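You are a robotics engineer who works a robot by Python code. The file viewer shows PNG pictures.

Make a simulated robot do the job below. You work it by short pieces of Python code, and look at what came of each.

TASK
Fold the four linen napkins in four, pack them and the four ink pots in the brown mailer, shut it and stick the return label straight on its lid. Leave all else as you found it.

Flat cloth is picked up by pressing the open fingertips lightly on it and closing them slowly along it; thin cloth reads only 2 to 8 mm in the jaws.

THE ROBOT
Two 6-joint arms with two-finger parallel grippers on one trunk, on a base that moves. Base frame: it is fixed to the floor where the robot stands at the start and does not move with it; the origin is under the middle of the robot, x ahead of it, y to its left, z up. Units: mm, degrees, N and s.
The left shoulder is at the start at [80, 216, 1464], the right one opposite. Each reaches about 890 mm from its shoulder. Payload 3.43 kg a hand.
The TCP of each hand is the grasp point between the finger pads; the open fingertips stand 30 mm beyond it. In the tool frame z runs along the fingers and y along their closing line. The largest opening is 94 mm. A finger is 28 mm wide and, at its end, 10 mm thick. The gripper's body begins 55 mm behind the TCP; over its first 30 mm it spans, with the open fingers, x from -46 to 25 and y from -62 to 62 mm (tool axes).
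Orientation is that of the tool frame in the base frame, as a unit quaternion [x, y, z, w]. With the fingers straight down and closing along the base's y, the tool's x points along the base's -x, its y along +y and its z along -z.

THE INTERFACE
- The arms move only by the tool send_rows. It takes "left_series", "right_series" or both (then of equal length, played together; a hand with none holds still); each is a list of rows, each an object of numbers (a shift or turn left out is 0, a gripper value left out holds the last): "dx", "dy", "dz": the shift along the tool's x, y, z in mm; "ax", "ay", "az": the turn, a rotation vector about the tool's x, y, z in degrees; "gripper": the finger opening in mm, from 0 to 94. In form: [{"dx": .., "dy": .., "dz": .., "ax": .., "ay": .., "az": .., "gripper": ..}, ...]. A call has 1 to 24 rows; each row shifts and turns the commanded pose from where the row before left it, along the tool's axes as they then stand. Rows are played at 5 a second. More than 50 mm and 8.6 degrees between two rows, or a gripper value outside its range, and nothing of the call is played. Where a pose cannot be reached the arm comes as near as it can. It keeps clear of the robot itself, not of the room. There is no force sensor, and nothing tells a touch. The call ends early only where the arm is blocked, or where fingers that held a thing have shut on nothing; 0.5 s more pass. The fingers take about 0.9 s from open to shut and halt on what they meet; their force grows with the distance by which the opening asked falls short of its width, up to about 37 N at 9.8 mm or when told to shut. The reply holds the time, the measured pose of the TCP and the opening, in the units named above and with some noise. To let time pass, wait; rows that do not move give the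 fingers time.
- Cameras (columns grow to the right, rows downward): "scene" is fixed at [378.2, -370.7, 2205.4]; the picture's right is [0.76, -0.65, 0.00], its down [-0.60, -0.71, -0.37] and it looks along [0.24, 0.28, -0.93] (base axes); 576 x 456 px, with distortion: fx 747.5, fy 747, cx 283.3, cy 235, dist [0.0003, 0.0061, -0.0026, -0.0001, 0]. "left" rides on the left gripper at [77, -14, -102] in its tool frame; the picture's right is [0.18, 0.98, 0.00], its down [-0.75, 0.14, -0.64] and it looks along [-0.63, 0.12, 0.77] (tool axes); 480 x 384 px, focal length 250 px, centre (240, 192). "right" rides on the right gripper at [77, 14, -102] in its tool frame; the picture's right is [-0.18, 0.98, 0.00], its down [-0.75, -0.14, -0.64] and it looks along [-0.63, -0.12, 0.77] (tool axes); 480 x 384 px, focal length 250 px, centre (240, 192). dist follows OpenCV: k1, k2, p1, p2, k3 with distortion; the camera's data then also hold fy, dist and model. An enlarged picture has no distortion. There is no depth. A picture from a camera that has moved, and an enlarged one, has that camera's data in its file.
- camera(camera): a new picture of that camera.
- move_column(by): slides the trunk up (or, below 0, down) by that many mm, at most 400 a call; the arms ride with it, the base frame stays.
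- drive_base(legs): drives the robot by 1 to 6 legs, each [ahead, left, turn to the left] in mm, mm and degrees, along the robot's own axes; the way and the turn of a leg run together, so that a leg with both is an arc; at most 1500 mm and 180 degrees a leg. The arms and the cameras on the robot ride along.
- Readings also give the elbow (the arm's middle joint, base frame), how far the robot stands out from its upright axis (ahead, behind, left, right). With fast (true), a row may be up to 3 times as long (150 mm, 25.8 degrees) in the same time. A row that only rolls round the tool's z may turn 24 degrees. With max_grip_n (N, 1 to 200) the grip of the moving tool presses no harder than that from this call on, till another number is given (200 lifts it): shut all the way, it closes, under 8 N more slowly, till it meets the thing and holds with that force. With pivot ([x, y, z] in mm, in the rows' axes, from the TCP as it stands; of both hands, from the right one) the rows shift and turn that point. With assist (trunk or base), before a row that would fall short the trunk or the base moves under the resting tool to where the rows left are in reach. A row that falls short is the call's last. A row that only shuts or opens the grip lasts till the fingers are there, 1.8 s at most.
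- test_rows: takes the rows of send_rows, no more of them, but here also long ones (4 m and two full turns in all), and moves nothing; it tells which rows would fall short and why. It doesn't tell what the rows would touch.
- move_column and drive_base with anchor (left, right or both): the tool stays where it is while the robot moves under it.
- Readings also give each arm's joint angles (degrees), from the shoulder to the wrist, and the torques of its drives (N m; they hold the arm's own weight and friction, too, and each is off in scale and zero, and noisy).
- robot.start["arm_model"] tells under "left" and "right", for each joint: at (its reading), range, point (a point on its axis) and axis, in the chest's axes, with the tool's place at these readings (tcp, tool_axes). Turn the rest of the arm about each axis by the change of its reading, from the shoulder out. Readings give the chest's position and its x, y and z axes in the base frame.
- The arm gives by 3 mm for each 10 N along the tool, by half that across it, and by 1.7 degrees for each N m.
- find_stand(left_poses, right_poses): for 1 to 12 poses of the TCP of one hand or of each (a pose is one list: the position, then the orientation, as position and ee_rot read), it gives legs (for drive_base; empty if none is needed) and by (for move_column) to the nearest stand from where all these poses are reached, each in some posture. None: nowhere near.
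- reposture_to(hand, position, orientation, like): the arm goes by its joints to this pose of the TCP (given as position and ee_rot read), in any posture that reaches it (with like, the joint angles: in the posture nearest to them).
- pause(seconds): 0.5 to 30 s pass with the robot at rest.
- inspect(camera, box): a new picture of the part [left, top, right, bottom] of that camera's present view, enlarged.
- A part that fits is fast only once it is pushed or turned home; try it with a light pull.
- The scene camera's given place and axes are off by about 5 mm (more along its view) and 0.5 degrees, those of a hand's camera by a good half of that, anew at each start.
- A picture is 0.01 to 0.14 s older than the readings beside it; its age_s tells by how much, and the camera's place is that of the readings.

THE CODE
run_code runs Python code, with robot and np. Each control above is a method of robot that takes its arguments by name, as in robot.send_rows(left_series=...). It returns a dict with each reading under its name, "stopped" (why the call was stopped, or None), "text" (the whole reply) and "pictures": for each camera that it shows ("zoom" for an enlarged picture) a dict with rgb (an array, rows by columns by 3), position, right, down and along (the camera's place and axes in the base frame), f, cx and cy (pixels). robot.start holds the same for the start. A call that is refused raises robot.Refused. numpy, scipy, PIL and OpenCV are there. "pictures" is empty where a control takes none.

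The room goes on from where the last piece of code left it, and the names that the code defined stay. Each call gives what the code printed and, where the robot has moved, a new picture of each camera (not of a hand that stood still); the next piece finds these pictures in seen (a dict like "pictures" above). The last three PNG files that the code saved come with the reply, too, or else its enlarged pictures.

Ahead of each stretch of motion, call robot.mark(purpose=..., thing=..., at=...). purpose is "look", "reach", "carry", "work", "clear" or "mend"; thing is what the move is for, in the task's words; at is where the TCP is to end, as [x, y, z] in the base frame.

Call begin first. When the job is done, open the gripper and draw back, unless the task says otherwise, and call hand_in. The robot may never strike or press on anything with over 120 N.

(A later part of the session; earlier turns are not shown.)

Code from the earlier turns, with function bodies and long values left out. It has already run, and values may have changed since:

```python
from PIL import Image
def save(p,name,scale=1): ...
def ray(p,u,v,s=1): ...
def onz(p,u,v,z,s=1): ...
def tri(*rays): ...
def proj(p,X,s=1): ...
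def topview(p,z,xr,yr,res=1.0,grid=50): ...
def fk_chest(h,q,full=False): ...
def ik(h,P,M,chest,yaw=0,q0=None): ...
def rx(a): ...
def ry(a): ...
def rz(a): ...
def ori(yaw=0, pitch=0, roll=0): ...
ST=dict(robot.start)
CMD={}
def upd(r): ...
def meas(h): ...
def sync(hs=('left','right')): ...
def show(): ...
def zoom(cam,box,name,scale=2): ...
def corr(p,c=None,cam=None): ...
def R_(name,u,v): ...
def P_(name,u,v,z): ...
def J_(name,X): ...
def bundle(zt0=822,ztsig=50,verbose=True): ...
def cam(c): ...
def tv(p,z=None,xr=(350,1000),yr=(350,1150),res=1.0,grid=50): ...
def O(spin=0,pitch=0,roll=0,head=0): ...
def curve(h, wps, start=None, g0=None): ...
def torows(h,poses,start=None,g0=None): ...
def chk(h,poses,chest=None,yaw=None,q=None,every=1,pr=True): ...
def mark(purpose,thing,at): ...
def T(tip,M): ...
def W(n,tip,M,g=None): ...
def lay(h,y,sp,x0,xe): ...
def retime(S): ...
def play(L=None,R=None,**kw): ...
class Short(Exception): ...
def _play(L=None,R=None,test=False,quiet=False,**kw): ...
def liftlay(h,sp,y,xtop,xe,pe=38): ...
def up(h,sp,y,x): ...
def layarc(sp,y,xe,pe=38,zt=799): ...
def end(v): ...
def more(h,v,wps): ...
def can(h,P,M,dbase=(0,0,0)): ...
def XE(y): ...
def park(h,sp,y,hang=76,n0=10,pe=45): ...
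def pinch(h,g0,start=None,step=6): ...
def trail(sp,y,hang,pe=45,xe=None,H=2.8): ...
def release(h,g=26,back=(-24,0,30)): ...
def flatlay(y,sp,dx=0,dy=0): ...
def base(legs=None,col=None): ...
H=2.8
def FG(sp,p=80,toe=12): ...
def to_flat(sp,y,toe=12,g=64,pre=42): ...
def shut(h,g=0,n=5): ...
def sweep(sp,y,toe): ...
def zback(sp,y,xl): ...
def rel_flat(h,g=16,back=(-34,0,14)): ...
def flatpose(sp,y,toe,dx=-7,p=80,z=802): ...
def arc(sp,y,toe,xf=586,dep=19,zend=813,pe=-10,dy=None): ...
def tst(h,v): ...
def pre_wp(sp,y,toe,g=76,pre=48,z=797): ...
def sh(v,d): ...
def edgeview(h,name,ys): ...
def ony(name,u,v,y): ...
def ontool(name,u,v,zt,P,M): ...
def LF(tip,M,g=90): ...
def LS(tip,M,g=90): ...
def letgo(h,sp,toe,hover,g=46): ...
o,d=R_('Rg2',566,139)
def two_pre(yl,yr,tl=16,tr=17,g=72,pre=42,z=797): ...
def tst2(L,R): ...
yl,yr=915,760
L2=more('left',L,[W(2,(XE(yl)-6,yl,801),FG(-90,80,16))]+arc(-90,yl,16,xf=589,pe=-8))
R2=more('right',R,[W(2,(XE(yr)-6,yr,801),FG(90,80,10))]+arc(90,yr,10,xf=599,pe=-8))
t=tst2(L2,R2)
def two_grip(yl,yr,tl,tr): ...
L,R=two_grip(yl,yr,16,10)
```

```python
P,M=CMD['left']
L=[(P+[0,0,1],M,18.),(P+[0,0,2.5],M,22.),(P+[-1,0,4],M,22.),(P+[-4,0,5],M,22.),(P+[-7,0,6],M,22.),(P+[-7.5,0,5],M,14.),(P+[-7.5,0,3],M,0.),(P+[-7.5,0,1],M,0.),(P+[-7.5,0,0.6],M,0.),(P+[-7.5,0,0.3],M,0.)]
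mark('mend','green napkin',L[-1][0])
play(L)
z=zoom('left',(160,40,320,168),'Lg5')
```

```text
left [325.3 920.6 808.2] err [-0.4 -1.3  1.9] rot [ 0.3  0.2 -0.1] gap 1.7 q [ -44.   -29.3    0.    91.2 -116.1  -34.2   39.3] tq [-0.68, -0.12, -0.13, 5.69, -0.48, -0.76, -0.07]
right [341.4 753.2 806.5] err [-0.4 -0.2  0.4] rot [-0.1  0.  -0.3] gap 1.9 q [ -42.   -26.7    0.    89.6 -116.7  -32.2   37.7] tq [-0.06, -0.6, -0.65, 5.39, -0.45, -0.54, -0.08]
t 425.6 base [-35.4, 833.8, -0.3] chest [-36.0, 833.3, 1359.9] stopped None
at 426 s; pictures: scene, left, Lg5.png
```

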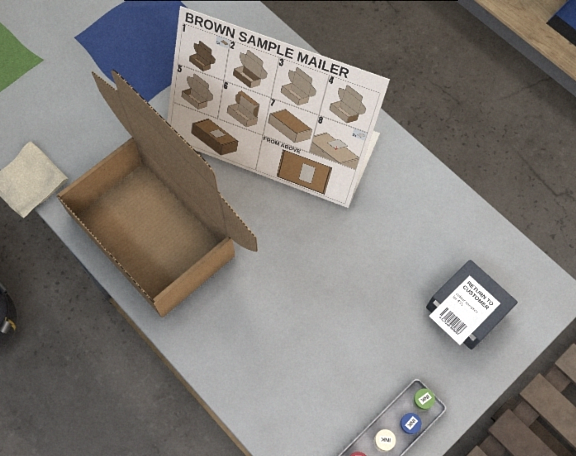

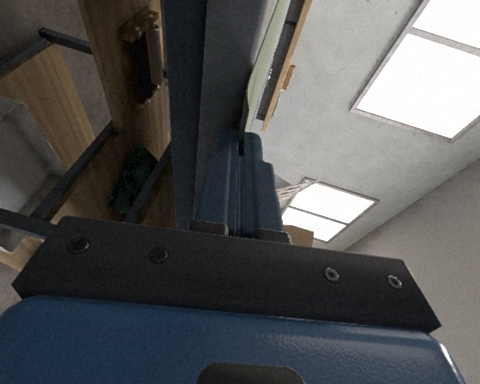

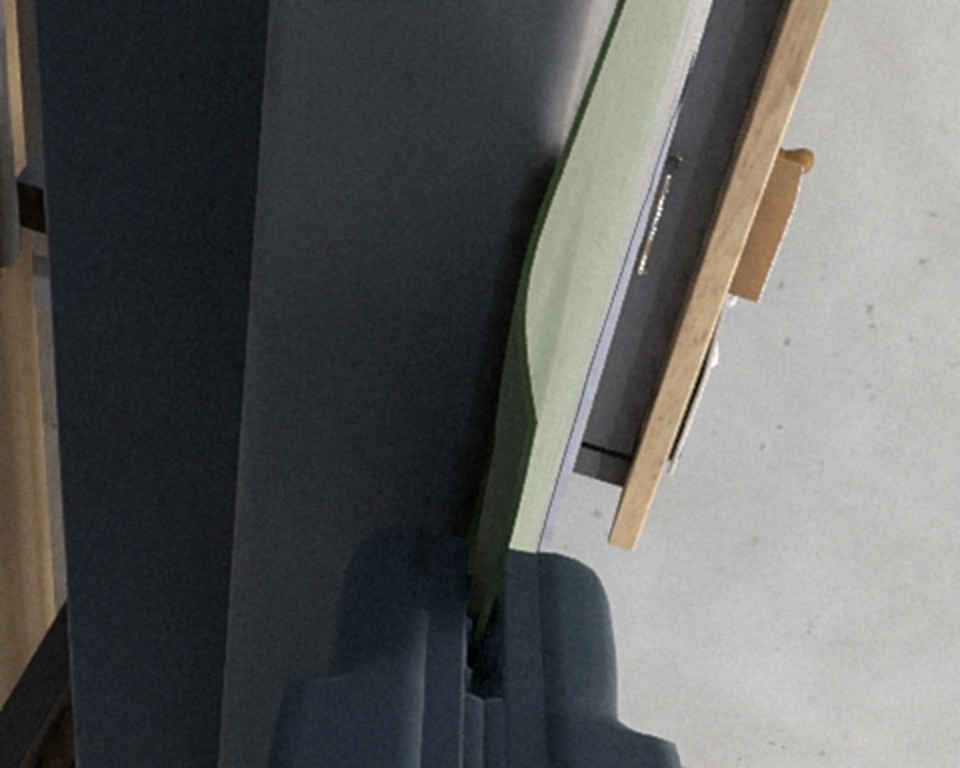

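```python
def intool(name,u,v,h,xt=14):
    P,M=meas(h);o,d=R_(name,u,v);n=M[:,0];X=o+d*((P+xt*n-o)@n)/(d@n);return M.T@(X-P)
print('L hem',intool('Lg5',483,635,'left'),'tip',intool('Lg5',490,545,'left'),'notch',intool('Lg5',485,697,'left'))
print('R hem',intool('Rg4',457,664,'right'),'tip',intool('Rg4',450,540,'right'),'notch',intool('Rg4',447,686,'right'))
```

```text
L hem [14.  -0.8 12.5] tip [14.  -0.2 29.2] notch [14.  -0.7  2.8]
R hem [14.   0.3  7. ] tip [14.  -0.6 30.5] notch [14.  -0.5  3.7]
at 426 s; pictures: none, as the robot has not moved
```

```python
def arc2(h,sp,toe,xf,dep,zend=811,pe=-9,dy=12):
    P,M=CMD[h];tip=P+30*M[:,2];x0,y=tip[0],tip[1];x1=xf-dep-4;L_=x1-x0;t=toe*np.sign(sp);k=L_/202
    pts=[(3,.035,33*k,66),(3,.19,76*k,45),(3,.465,96*k,22),(3,.74,78*k,5),(3,.925,41*k,pe*.6),(3,1,zend-802,pe)]
    return [W(n,(x0+a*L_,y+a*dy,802+b),O(sp,p,t,head=H)) for n,a,b,p in pts]
L=curve('left',arc2('left',-90,16,589,13.5,zend=814,dy=13));R=curve('right',arc2('right',90,10,600,20.5,zend=812,dy=13))
mark('work','green napkin',L[-1][0])
play(L,R)
z=zoom('left',(0,0,480,384),'Lg6');a=tv(z,803,(430,660),(830,1030),0.35,25)
z=zoom('right',(0,0,480,384),'Rg6');b=tv(z,803,(430,660),(660,860),0.35,25)
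Image.fromarray(np.hstack([a,b])).save('t.png')
```

```text
left [575.1 935.7 843.2] err [-0.5 -0.8  0.7] rot [ 0.1 -0.1 -0.1] gap 1.7 q [ -5.4  36.7   0.   50.3  17.3 -93.4 -80.2] tq [-0.49, 19.17, 0.12, 5.7, 0.33, -0.17, 0.03]
right [580.4 767.7 840.7] err [ 0.  -0.3 -0.5] rot [ 0.2 -0.1  0.1] gap 1.7 q [-11.7  42.1   0.   40.8  11.2 -90.1 -81.1] tq [-0.38, 18.36, -0.67, 5.62, 0.16, -0.16, -0.03]
t 429.9 base [-35.3, 833.8, -0.3] chest [-36.0, 833.3, 1359.9] stopped None
at 430 s; pictures: scene, right, left, Lg6.png, Rg6.png, t.png
```

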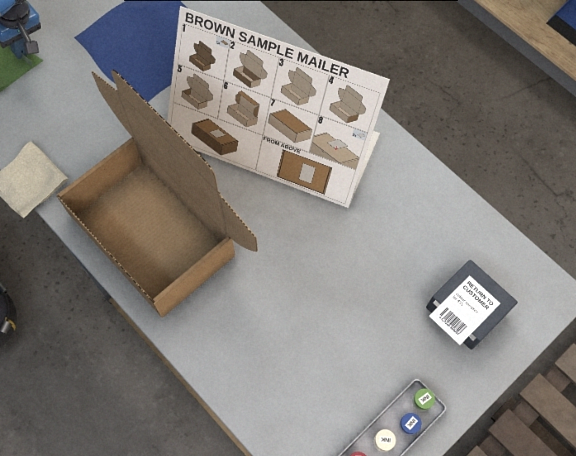

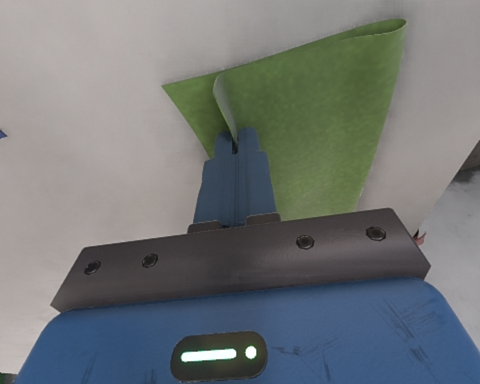

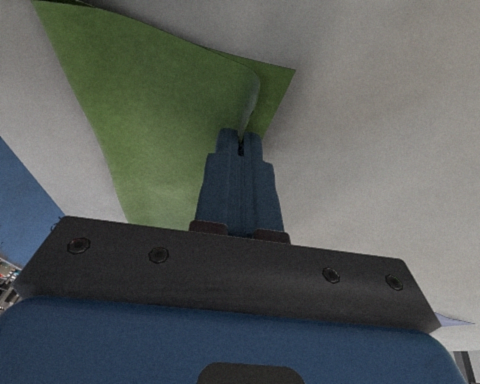

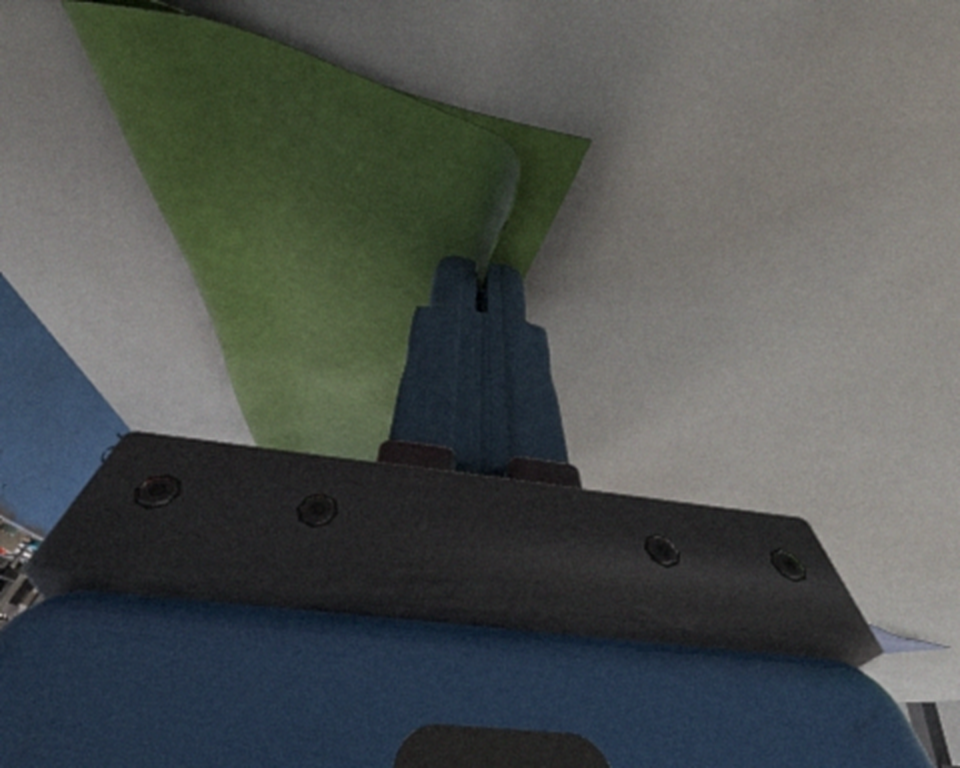

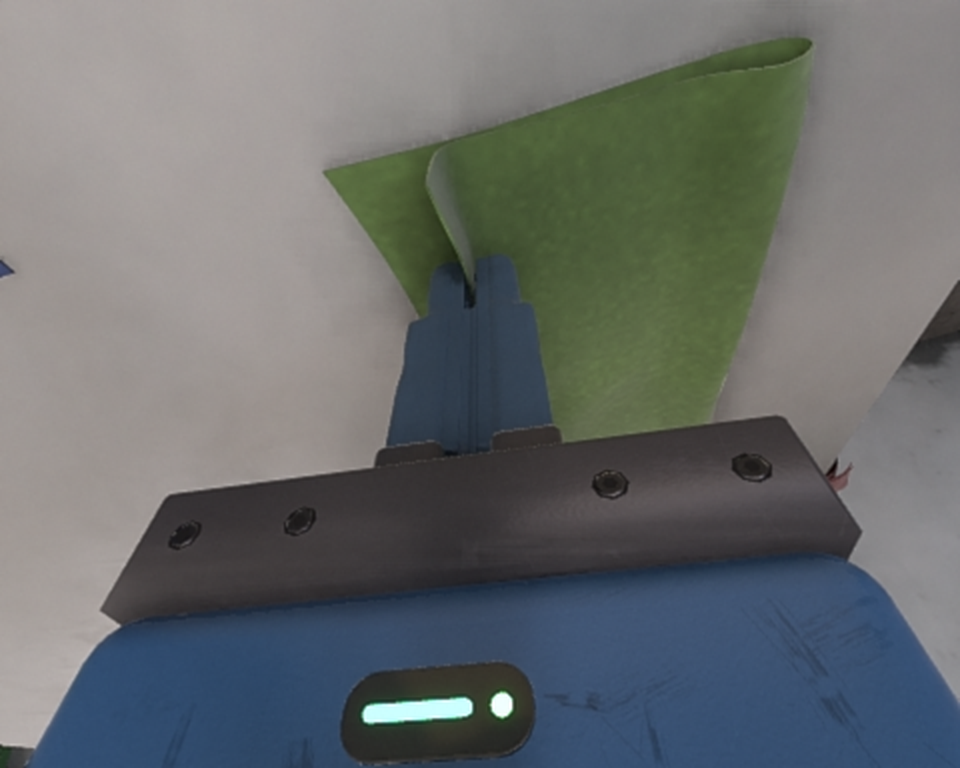

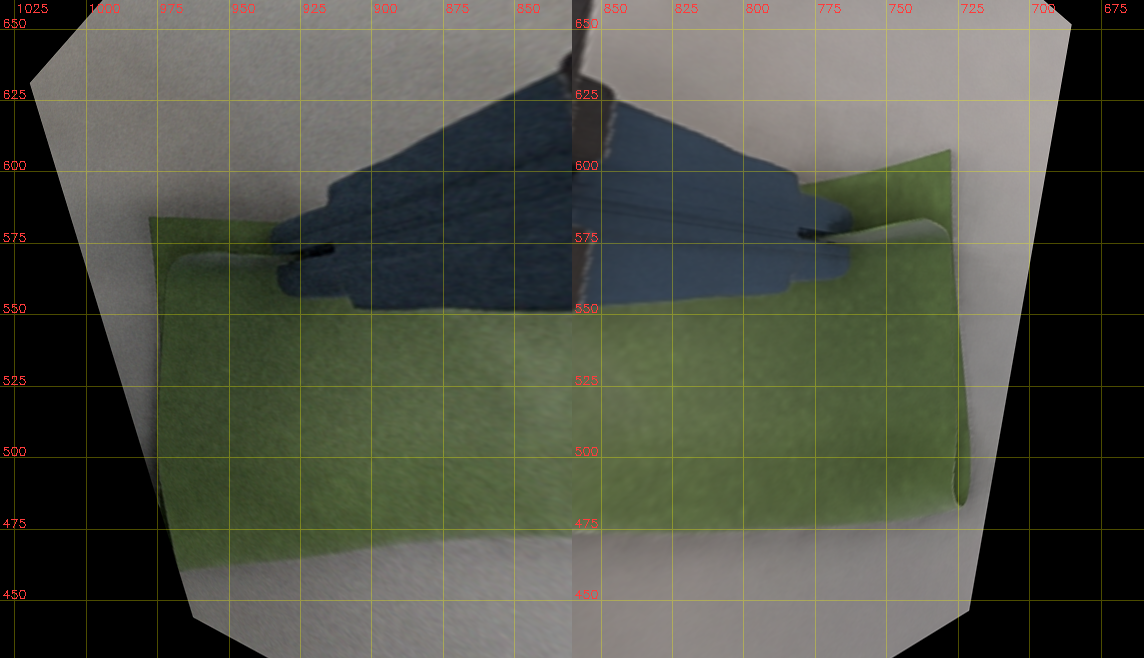

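```python
def let2(h,sp,toe):
    P,M=CMD[h];tip=P+30*M[:,2];t=toe*np.sign(sp)
    v=[(P+[0.3,0,0.2],M,14.),(P+[1,0,0.4],M,28.),(P+[3,0,0.8],M,40.),(P+[6,0,2],M,44.)]
    return more(h,v,[W(3,tip+[23,0,20],O(sp,-2,t*.8,head=H),44)]),tip
L,tl_=let2('left',-90,16);R,tr_=let2('right',90,10)
L=more('left',L,[W(4,(560,975,880),O(-90,6,-12,head=H),54),W(8,(450,1010,920),O(-90,22,-10,head=H),66)])
R=more('right',R,[W(4,(575,790,866),O(62,0,4,head=H),60),W(8,(532,851,846),O(0,0,0,head=5.2),90)])
mark('clear','green napkin',R[-1][0])
play(L,R)
z=zoom('left',(0,0,480,384),'Lg7');z=zoom('right',(0,0,480,384),'Rg7');z=zoom('scene',(0,0,120,120),'Sg7')
```

```text
left [ 439.2 1013.9  948.1] err [ 0.5 -0.8  0.7] rot [ 0.2 -0.  -0.1] gap 66.0 q [ -0.4  -1.1   0.  123.5   8.9 -99.9 -85.2] tq [-1.16, 9.24, -0.59, 6.08, 0.28, 0.4, 0.02]
right [532.2 850.1 875.3] err [ 0.2 -0.9 -0.7] rot [-0.   0.2  0.2] gap 90.1 q [-25.6  31.7   0.   66.6   0.1 -98.5  20.4] tq [-0.76, 17.31, -0.7, 6.19, 0.03, 0.18, -0.04]
t 434.6 base [-35.4, 833.9, -0.3] chest [-35.6, 833.4, 1359.9] stopped None
at 435 s; pictures: scene, right, left, Lg7.png, Rg7.png, Sg7.png
```

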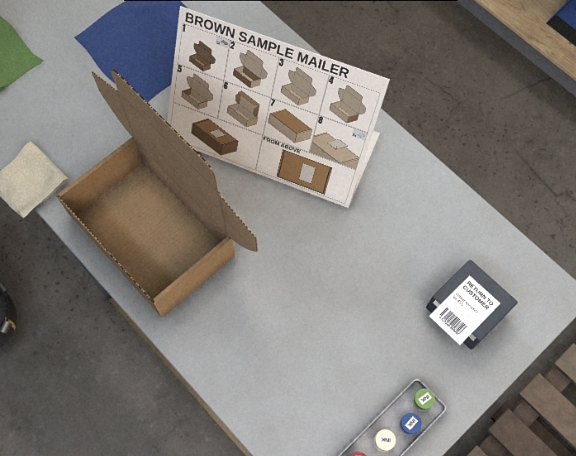

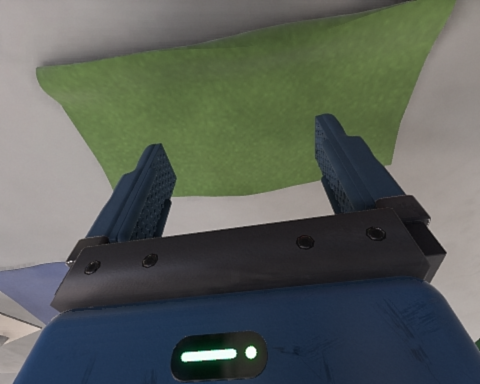

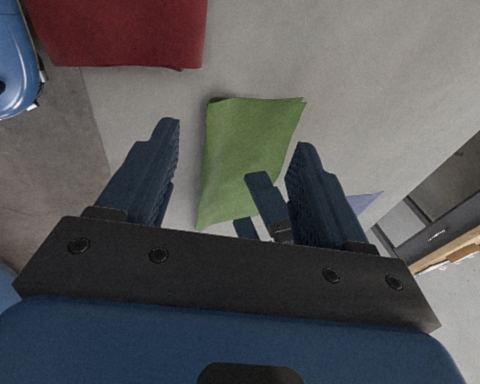

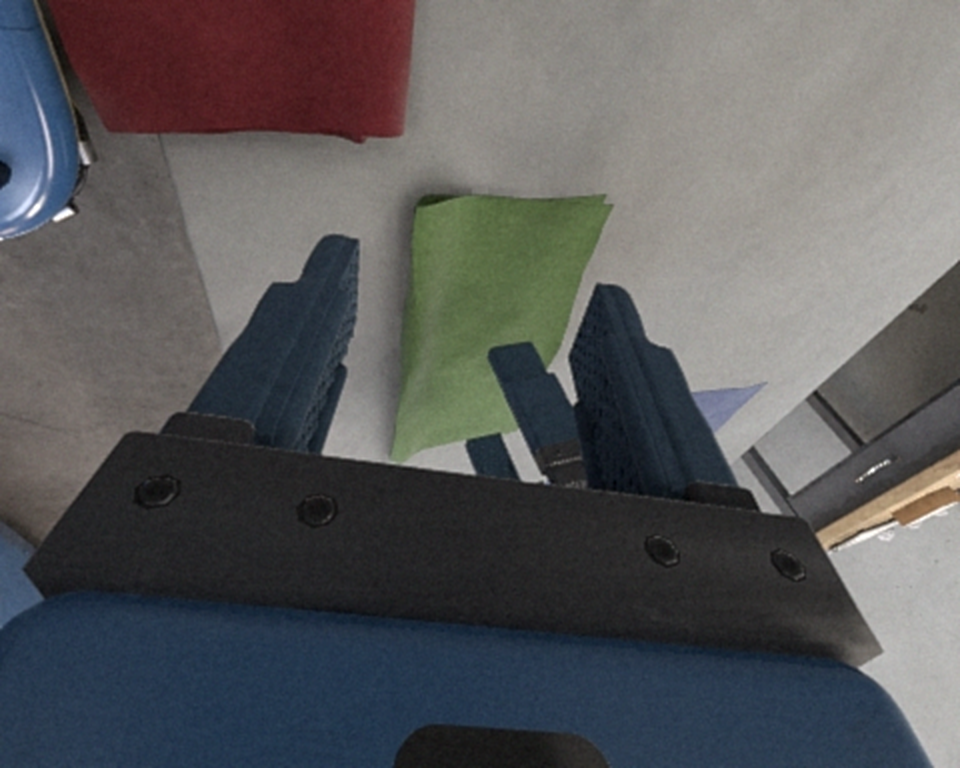

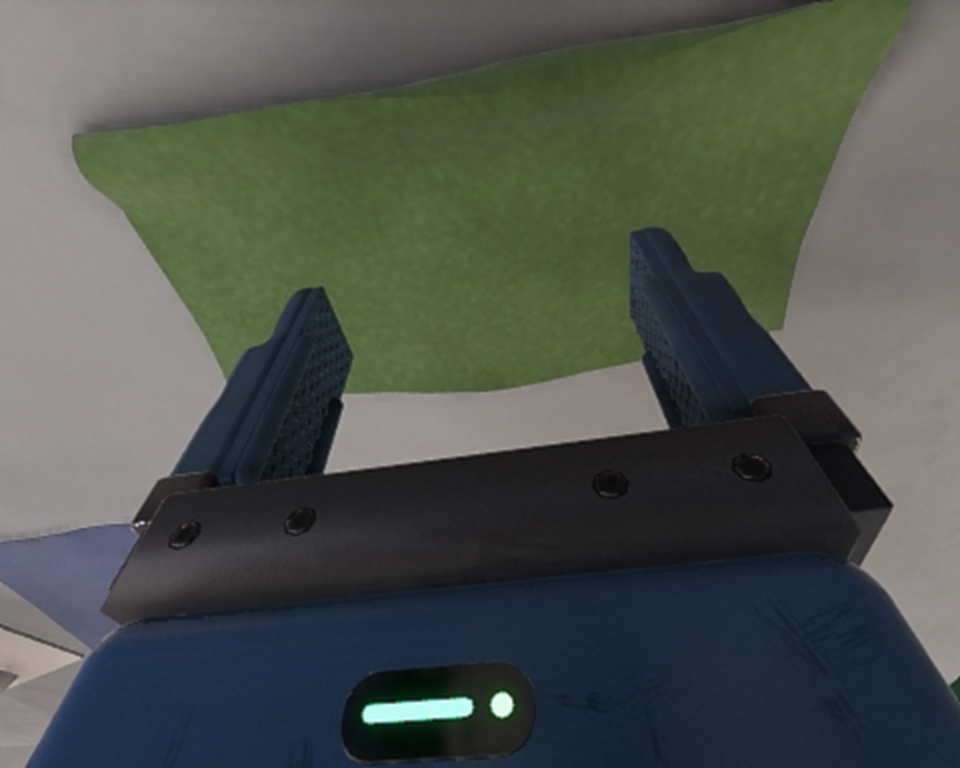

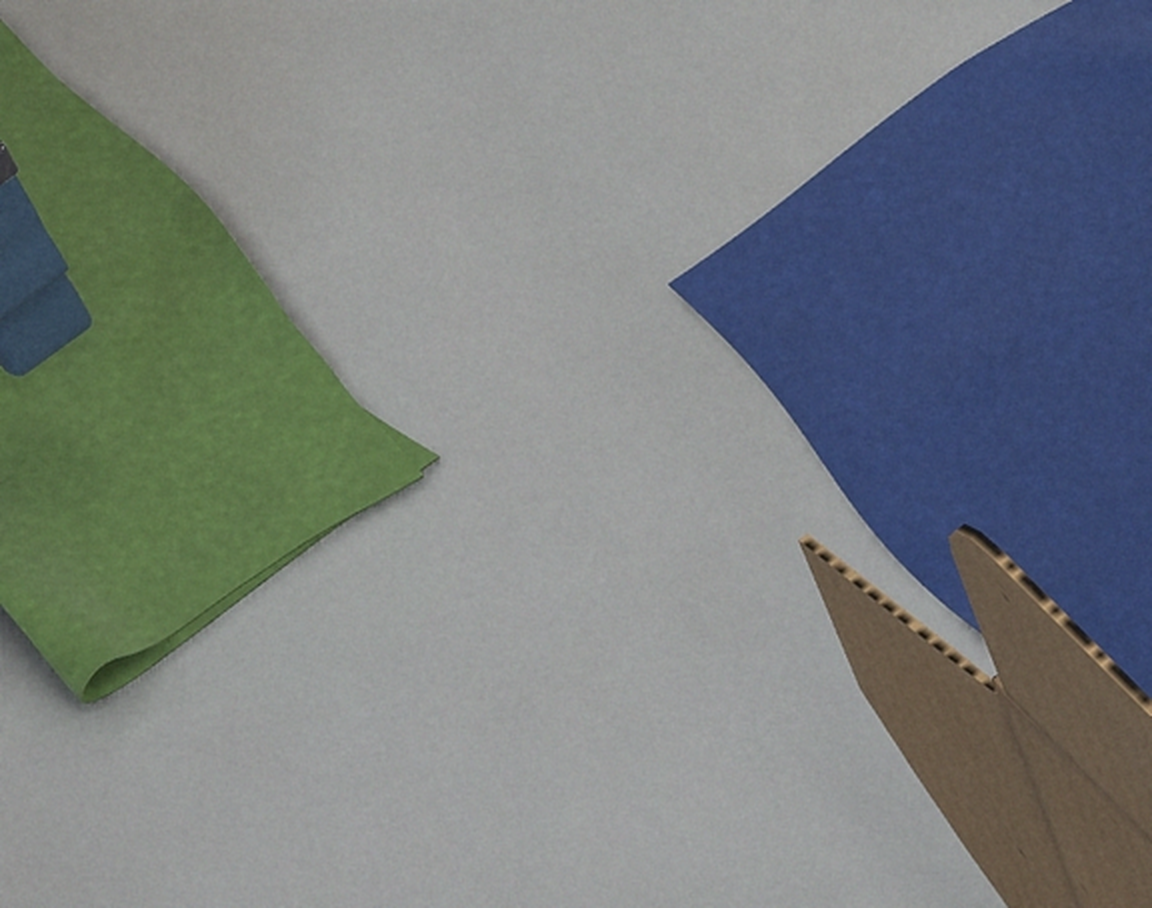

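```python
z0=828.7
R=curve('right',[(3,(532,851,837),None,90),(2,(532,851,z0),None,90),(1,(532,851,z0-0.1),None,90)])
mark('reach','green napkin',R[-1][0])
play(None,R,quiet=True);print(ST['right_position'])
R=curve('right',[(4,(527,824,z0),O(22),None),(5,(512,766,z0),O(56),None),(5,(494,718,z0),O(85),None),(4,(474,705,z0),O(93.6),None)])
mark('work','green napkin',R[-1][0])
R=more('right',R,[(1,(474,705,830),None,None),W(2,(466,705,826),O(90,3,head=H),82)]+pre_wp(90,702,0,g=72,pre=42,z=799))
chk('right',R)
play(None,R)
edgeview('right','Rg8',(640,670,702,735,765))
z=zoom('scene',(0,30,120,150),'Sg8')
```

```text
[532.0, 850.8, 831.6]
right ik err max 0.0 at 32 min [ -48.3  -36.4   57.5 -100.4 -102.5  -82.1] max [-11.9  32.1 126.9   0.  -37.7  27.1] end [ -48.3  -32.4   94.2 -100.4  -44.5   27.1]
left [ 439.1 1013.7  948.3] err [ 0.4 -1.   0.9] rot [ 0.3  0.  -0.1] gap 66.0 q [  -0.4   -1.1    0.   123.6    8.9 -100.   -85.2] tq [-0.71, 9.21, -0.38, 5.58, 0.24, 0.47, -0.01]
right [306.5 700.8 804.8] err [-0.7  0.2 -0.9] rot [-0.2  0.1  0.2] gap 72.1 q [-49.4 -32.7   0.   94.4 -99.4 -45.7  27.1] tq [-0.41, -2.53, -0.64, 5.63, -0.78, -0.5, -0.07]
t 443.5 base [-35.3, 833.8, -0.3] chest [-35.6, 833.4, 1360.0] stopped None
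at 443 s; pictures: scene, right, Rg8.png, Sg8.png
```

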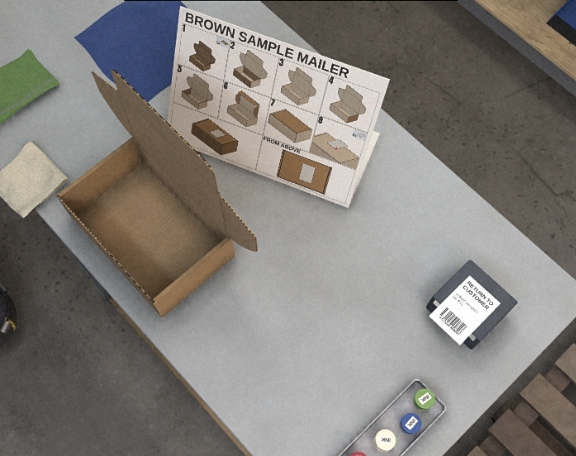

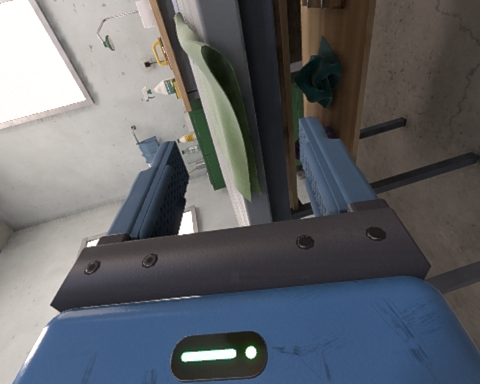

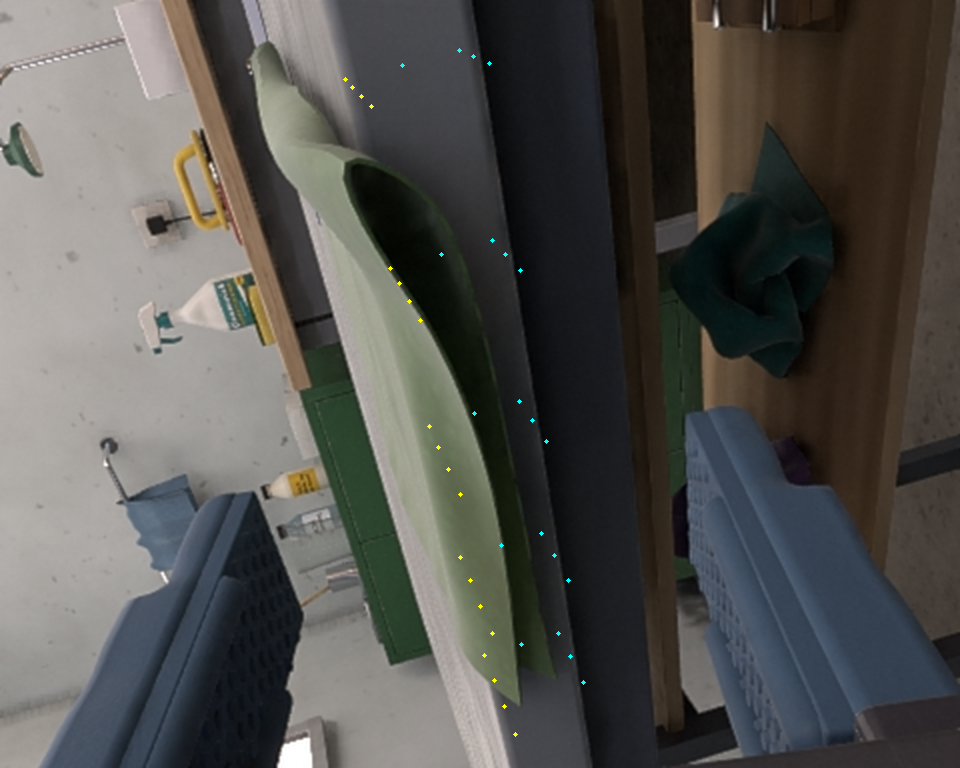

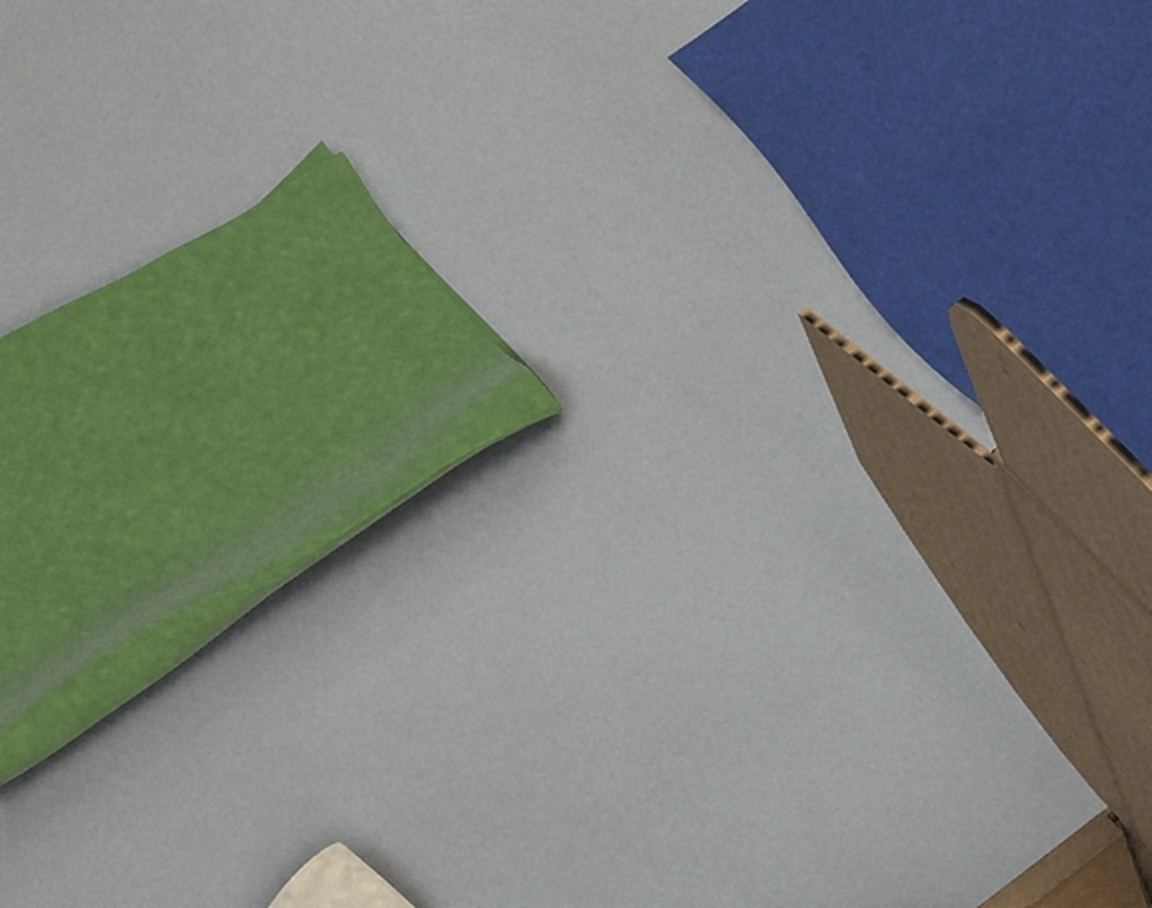

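```python
f=[P_('Sg8',560,410,806),P_('Sg8',342,153,801),P_('Sg8',323,141,802)];print(f)
y=705;xe=XE(y)
R=curve('right',[W(4,(xe-6,y,801),FG(90,80,0),66)])
mark('reach','green napkin',R[-1][0])
P,M=end(R)
R+=[(P+[0,0,0.3*((i+1)%2)],M,g) for i,g in enumerate([50,34,18,0,0,0,0])]
play(None,R)
z=zoom('right',(160,40,320,168),'Rg9')
```

```text
[array([599.3, 647.3, 806. ]), array([600.4, 767.6, 801. ]), array([598.3, 774. , 802. ])]
left [ 438.7 1013.8  948.3] err [ 0.  -0.9  0.9] rot [ 0.3  0.  -0.1] gap 66.0 q [  -0.4   -1.1    0.   123.5    8.9 -100.   -85.2] tq [-0.79, 9.34, 0.11, 5.64, 0.23, 0.39, -0.06]
right [342.6 703.8 806.3] err [-0.1  0.2 -0.2] rot [ 0.   0.2 -0.2] gap 2.2 q [ -38.4  -28.3    0.    90.4 -110.9  -37.9   32.8] tq [-0.15, -1.81, -0.66, 4.34, -0.33, -0.23, -0.12]
t 447.1 base [-35.4, 833.9, -0.3] chest [-36.1, 833.3, 1359.9] stopped None
at 447 s; pictures: scene, right, Rg9.png
```

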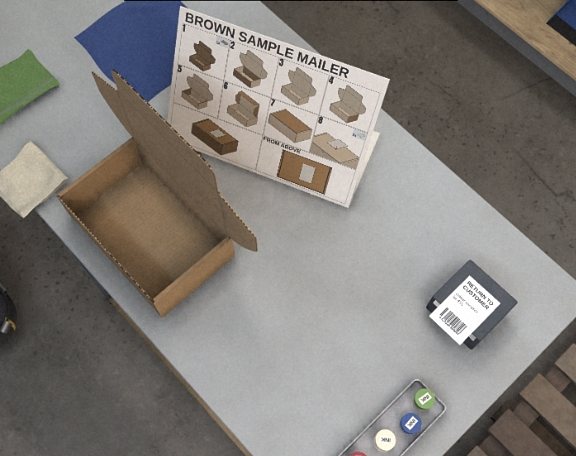

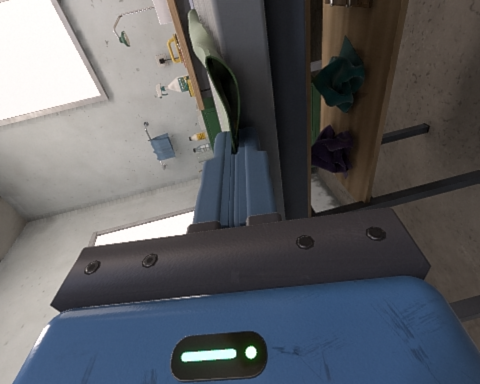

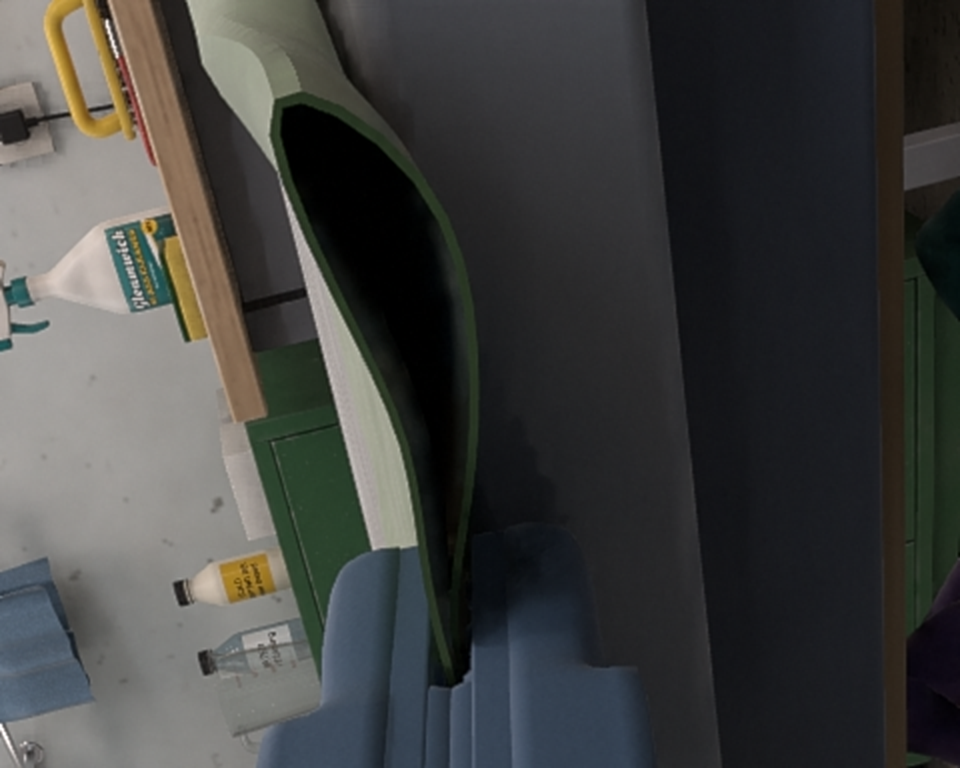

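```python
R=curve('right',arc2('right',90,0,599,24,zend=815,pe=-9,dy=5))
mark('work','green napkin',R[-1][0])
play(None,R)
z=zoom('right',(0,0,480,384),'Rg10')
im=tv(z,806,(420,670),(590,830),0.35,25);Image.fromarray(im).save('t.png')
z=zoom('scene',(0,30,120,150),'Sg10')
```

```text
left [ 438.7 1013.7  948.4] err [ 0. -1.  1.] rot [ 0.3  0.  -0.1] gap 66.0 q [  -0.4   -1.1    0.   123.5    8.9 -100.   -85.2] tq [-0.9, 9.37, -0.29, 5.63, 0.21, 0.41, -0.06]
right [575.7 709.9 843.4] err [ 0.  -0.3 -1.2] rot [-0.1  0.1 -0. ] gap 2.2 q [ -9.7  39.3   0.   47.1   0.9 -95.5 -83.2] tq [-0.58, 18.3, -0.68, 5.44, 0.01, -0.07, -0.04]
t 451.3 base [-35.3, 833.9, -0.3] chest [-36.1, 833.2, 1359.9] stopped None
at 451 s; pictures: scene, right, Rg10.png, t.png, Sg10.png
```

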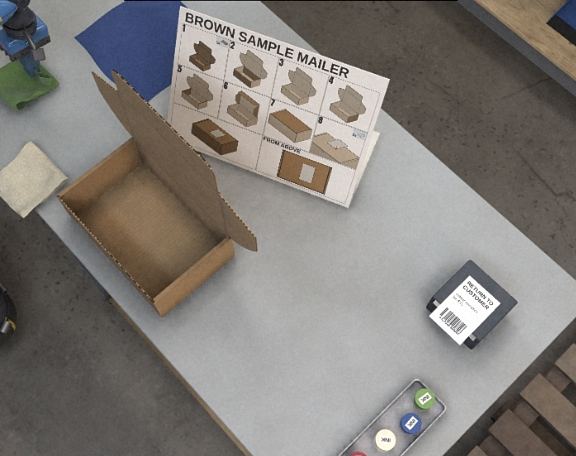

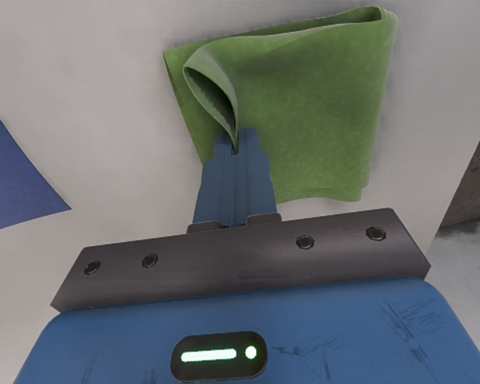

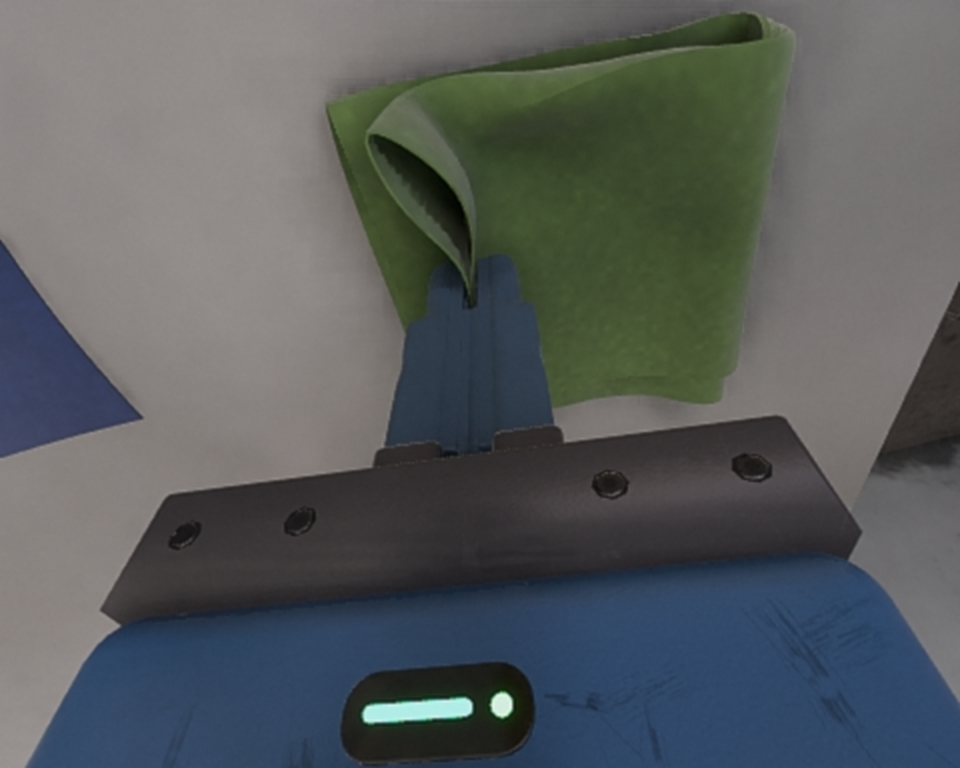

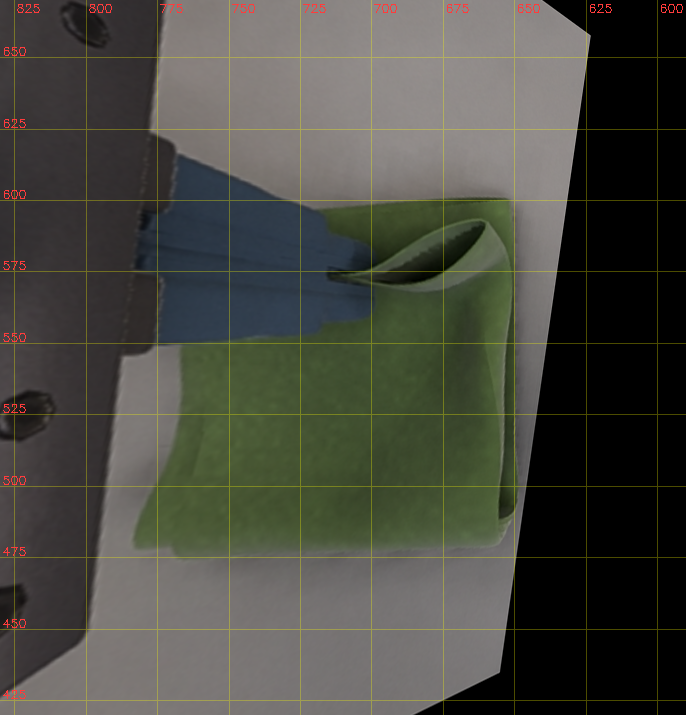

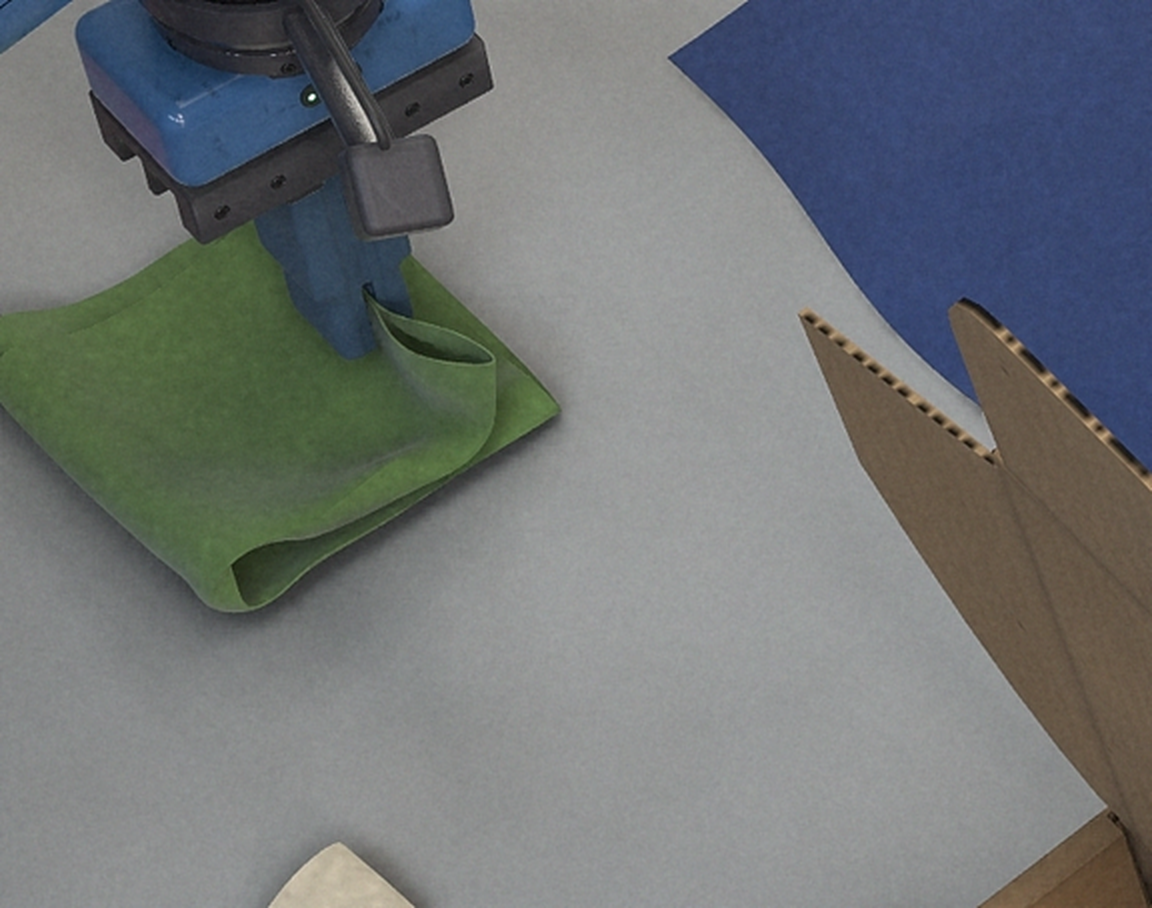

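```python
R=letgo('right',90,0,(528,711,848))
mark('clear','green napkin',R[-1][0])
play(None,R)
z=zoom('right',(0,0,480,384),'Rg11')
im=tv(z,806,(420,670),(590,830),0.35,25);Image.fromarray(im).save('t.png')
z=zoom('scene',(0,30,120,150),'Sg11')
```

```text
left [ 438.6 1013.6  948.5] err [-0.1 -1.1  1.1] rot [ 0.2 -0.  -0.1] gap 66.0 q [  -0.4   -1.1    0.   123.5    8.9 -100.   -85.2] tq [-0.78, 8.93, 0.06, 5.63, 0.2, 0.52, 0.02]
right [527.8 710.2 877.1] err [-0.2 -0.8 -0.9] rot [-0.2 -0.   0. ] gap 44.2 q [ -11.    23.2    0.    80.8    0.  -104.   -81.9] tq [-0.1, 15.05, -0.73, 5.9, 0.04, 0.07, -0.06]
t 454.7 base [-35.4, 833.8, -0.3] chest [-36.3, 833.1, 1360.0] stopped None
at 455 s; pictures: scene, right, Rg11.png, t.png, Sg11.png
```

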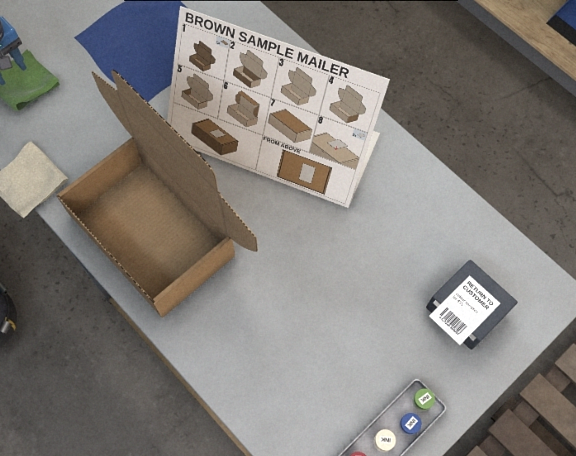

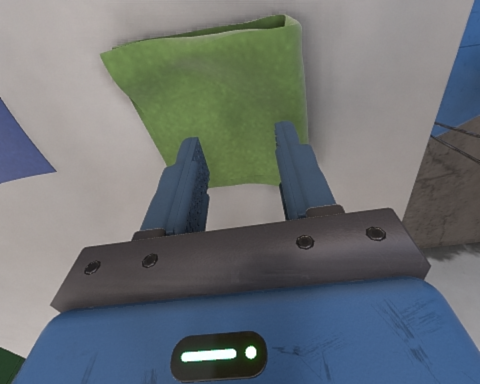

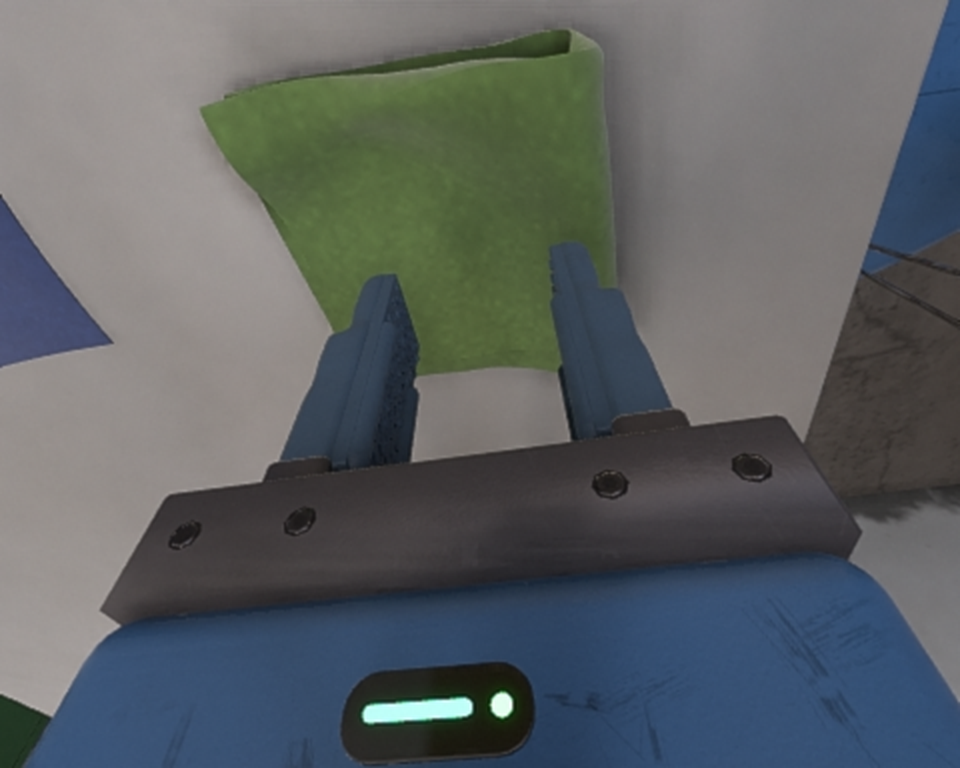

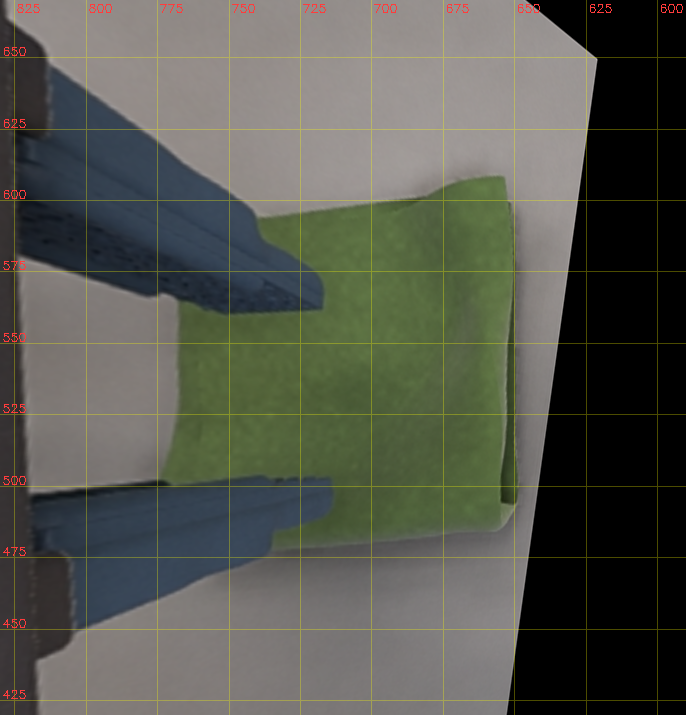

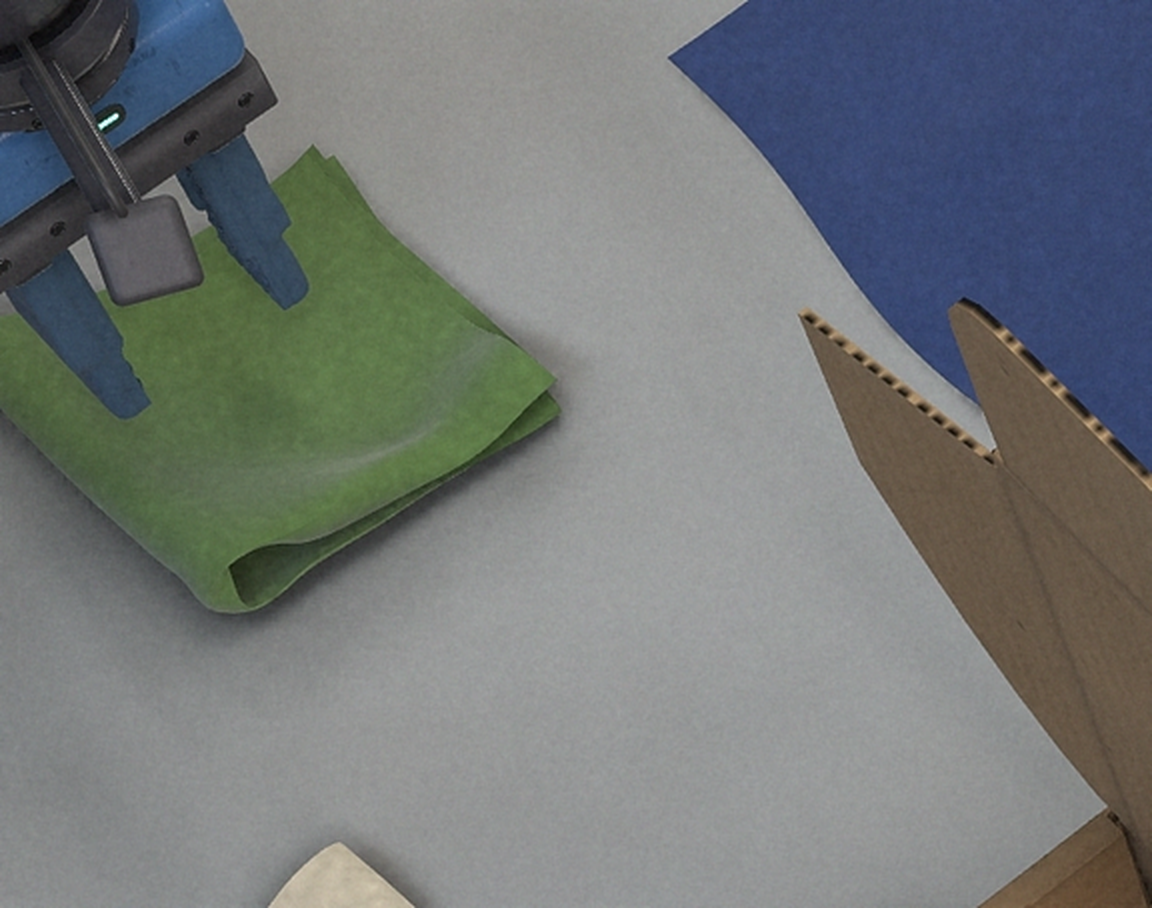

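```python
z0=829.5
R=curve('right',[(3,(528,711,838),O(90,head=H),48),(2,(528,711,z0),None,48),(1,(528,711,z0-0.1),None,48)])
mark('reach','green napkin',R[-1][0])
play(None,R,quiet=True);print(ST['right_position'])
R=curve('right',[(5,(522,704,z0),O(45,head=H),None),(5,(510,692,z0),O(-10,head=H),None),(5,(488,674,z0),O(-66,head=H),None),(4,(452,652,z0),O(-89,head=H),None),(3,(423,646,z0),O(-90,head=H),None)])
mark('carry','green napkin',R[-1][0])
play(None,R,quiet=True)
z=zoom('right',(0,0,480,384),'Rg12')
MB=O(0,40,0,head=1.8)
R=curve('right',[(2,(424,646,856),None,None),W(6,(520,632,880),O(-55,14,0,head=H),70),W(8,(725,614,846),MB,90)])
mark('reach','blue napkin',R[-1][0])
play(None,R)
z=zoom('right',(0,0,480,384),'Rb0')
im=tv(z,801,(640,1000),(440,800),0.5,25);Image.fromarray(im).save('t.png')
```

```text
[528.4, 710.3, 832.4]
left [ 438.7 1013.4  948.5] err [ 0.  -1.3  1.1] rot [ 0.3  0.  -0.1] gap 66.0 q [  -0.5   -1.1    0.   123.5    8.8 -100.   -85.1] tq [-0.5, 9.8, -0.3, 5.39, 0.25, 0.44, 0.03]
right [705.4 612.4 867.6] err [-0.3 -1.  -1.4] rot [ 0.1  0.1 -0.2] gap 90.3 q [  0.8  30.1   0.   59.4   2.1 -49.6  -3.6] tq [-0.14, 16.64, -0.7, 7.05, 0.07, 0.87, -0.02]
t 466.3 base [-35.3, 833.8, -0.3] chest [-36.2, 833.3, 1359.9] stopped None
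at 466 s; pictures: scene, right, Rg12.png, Rb0.png, t.png
```

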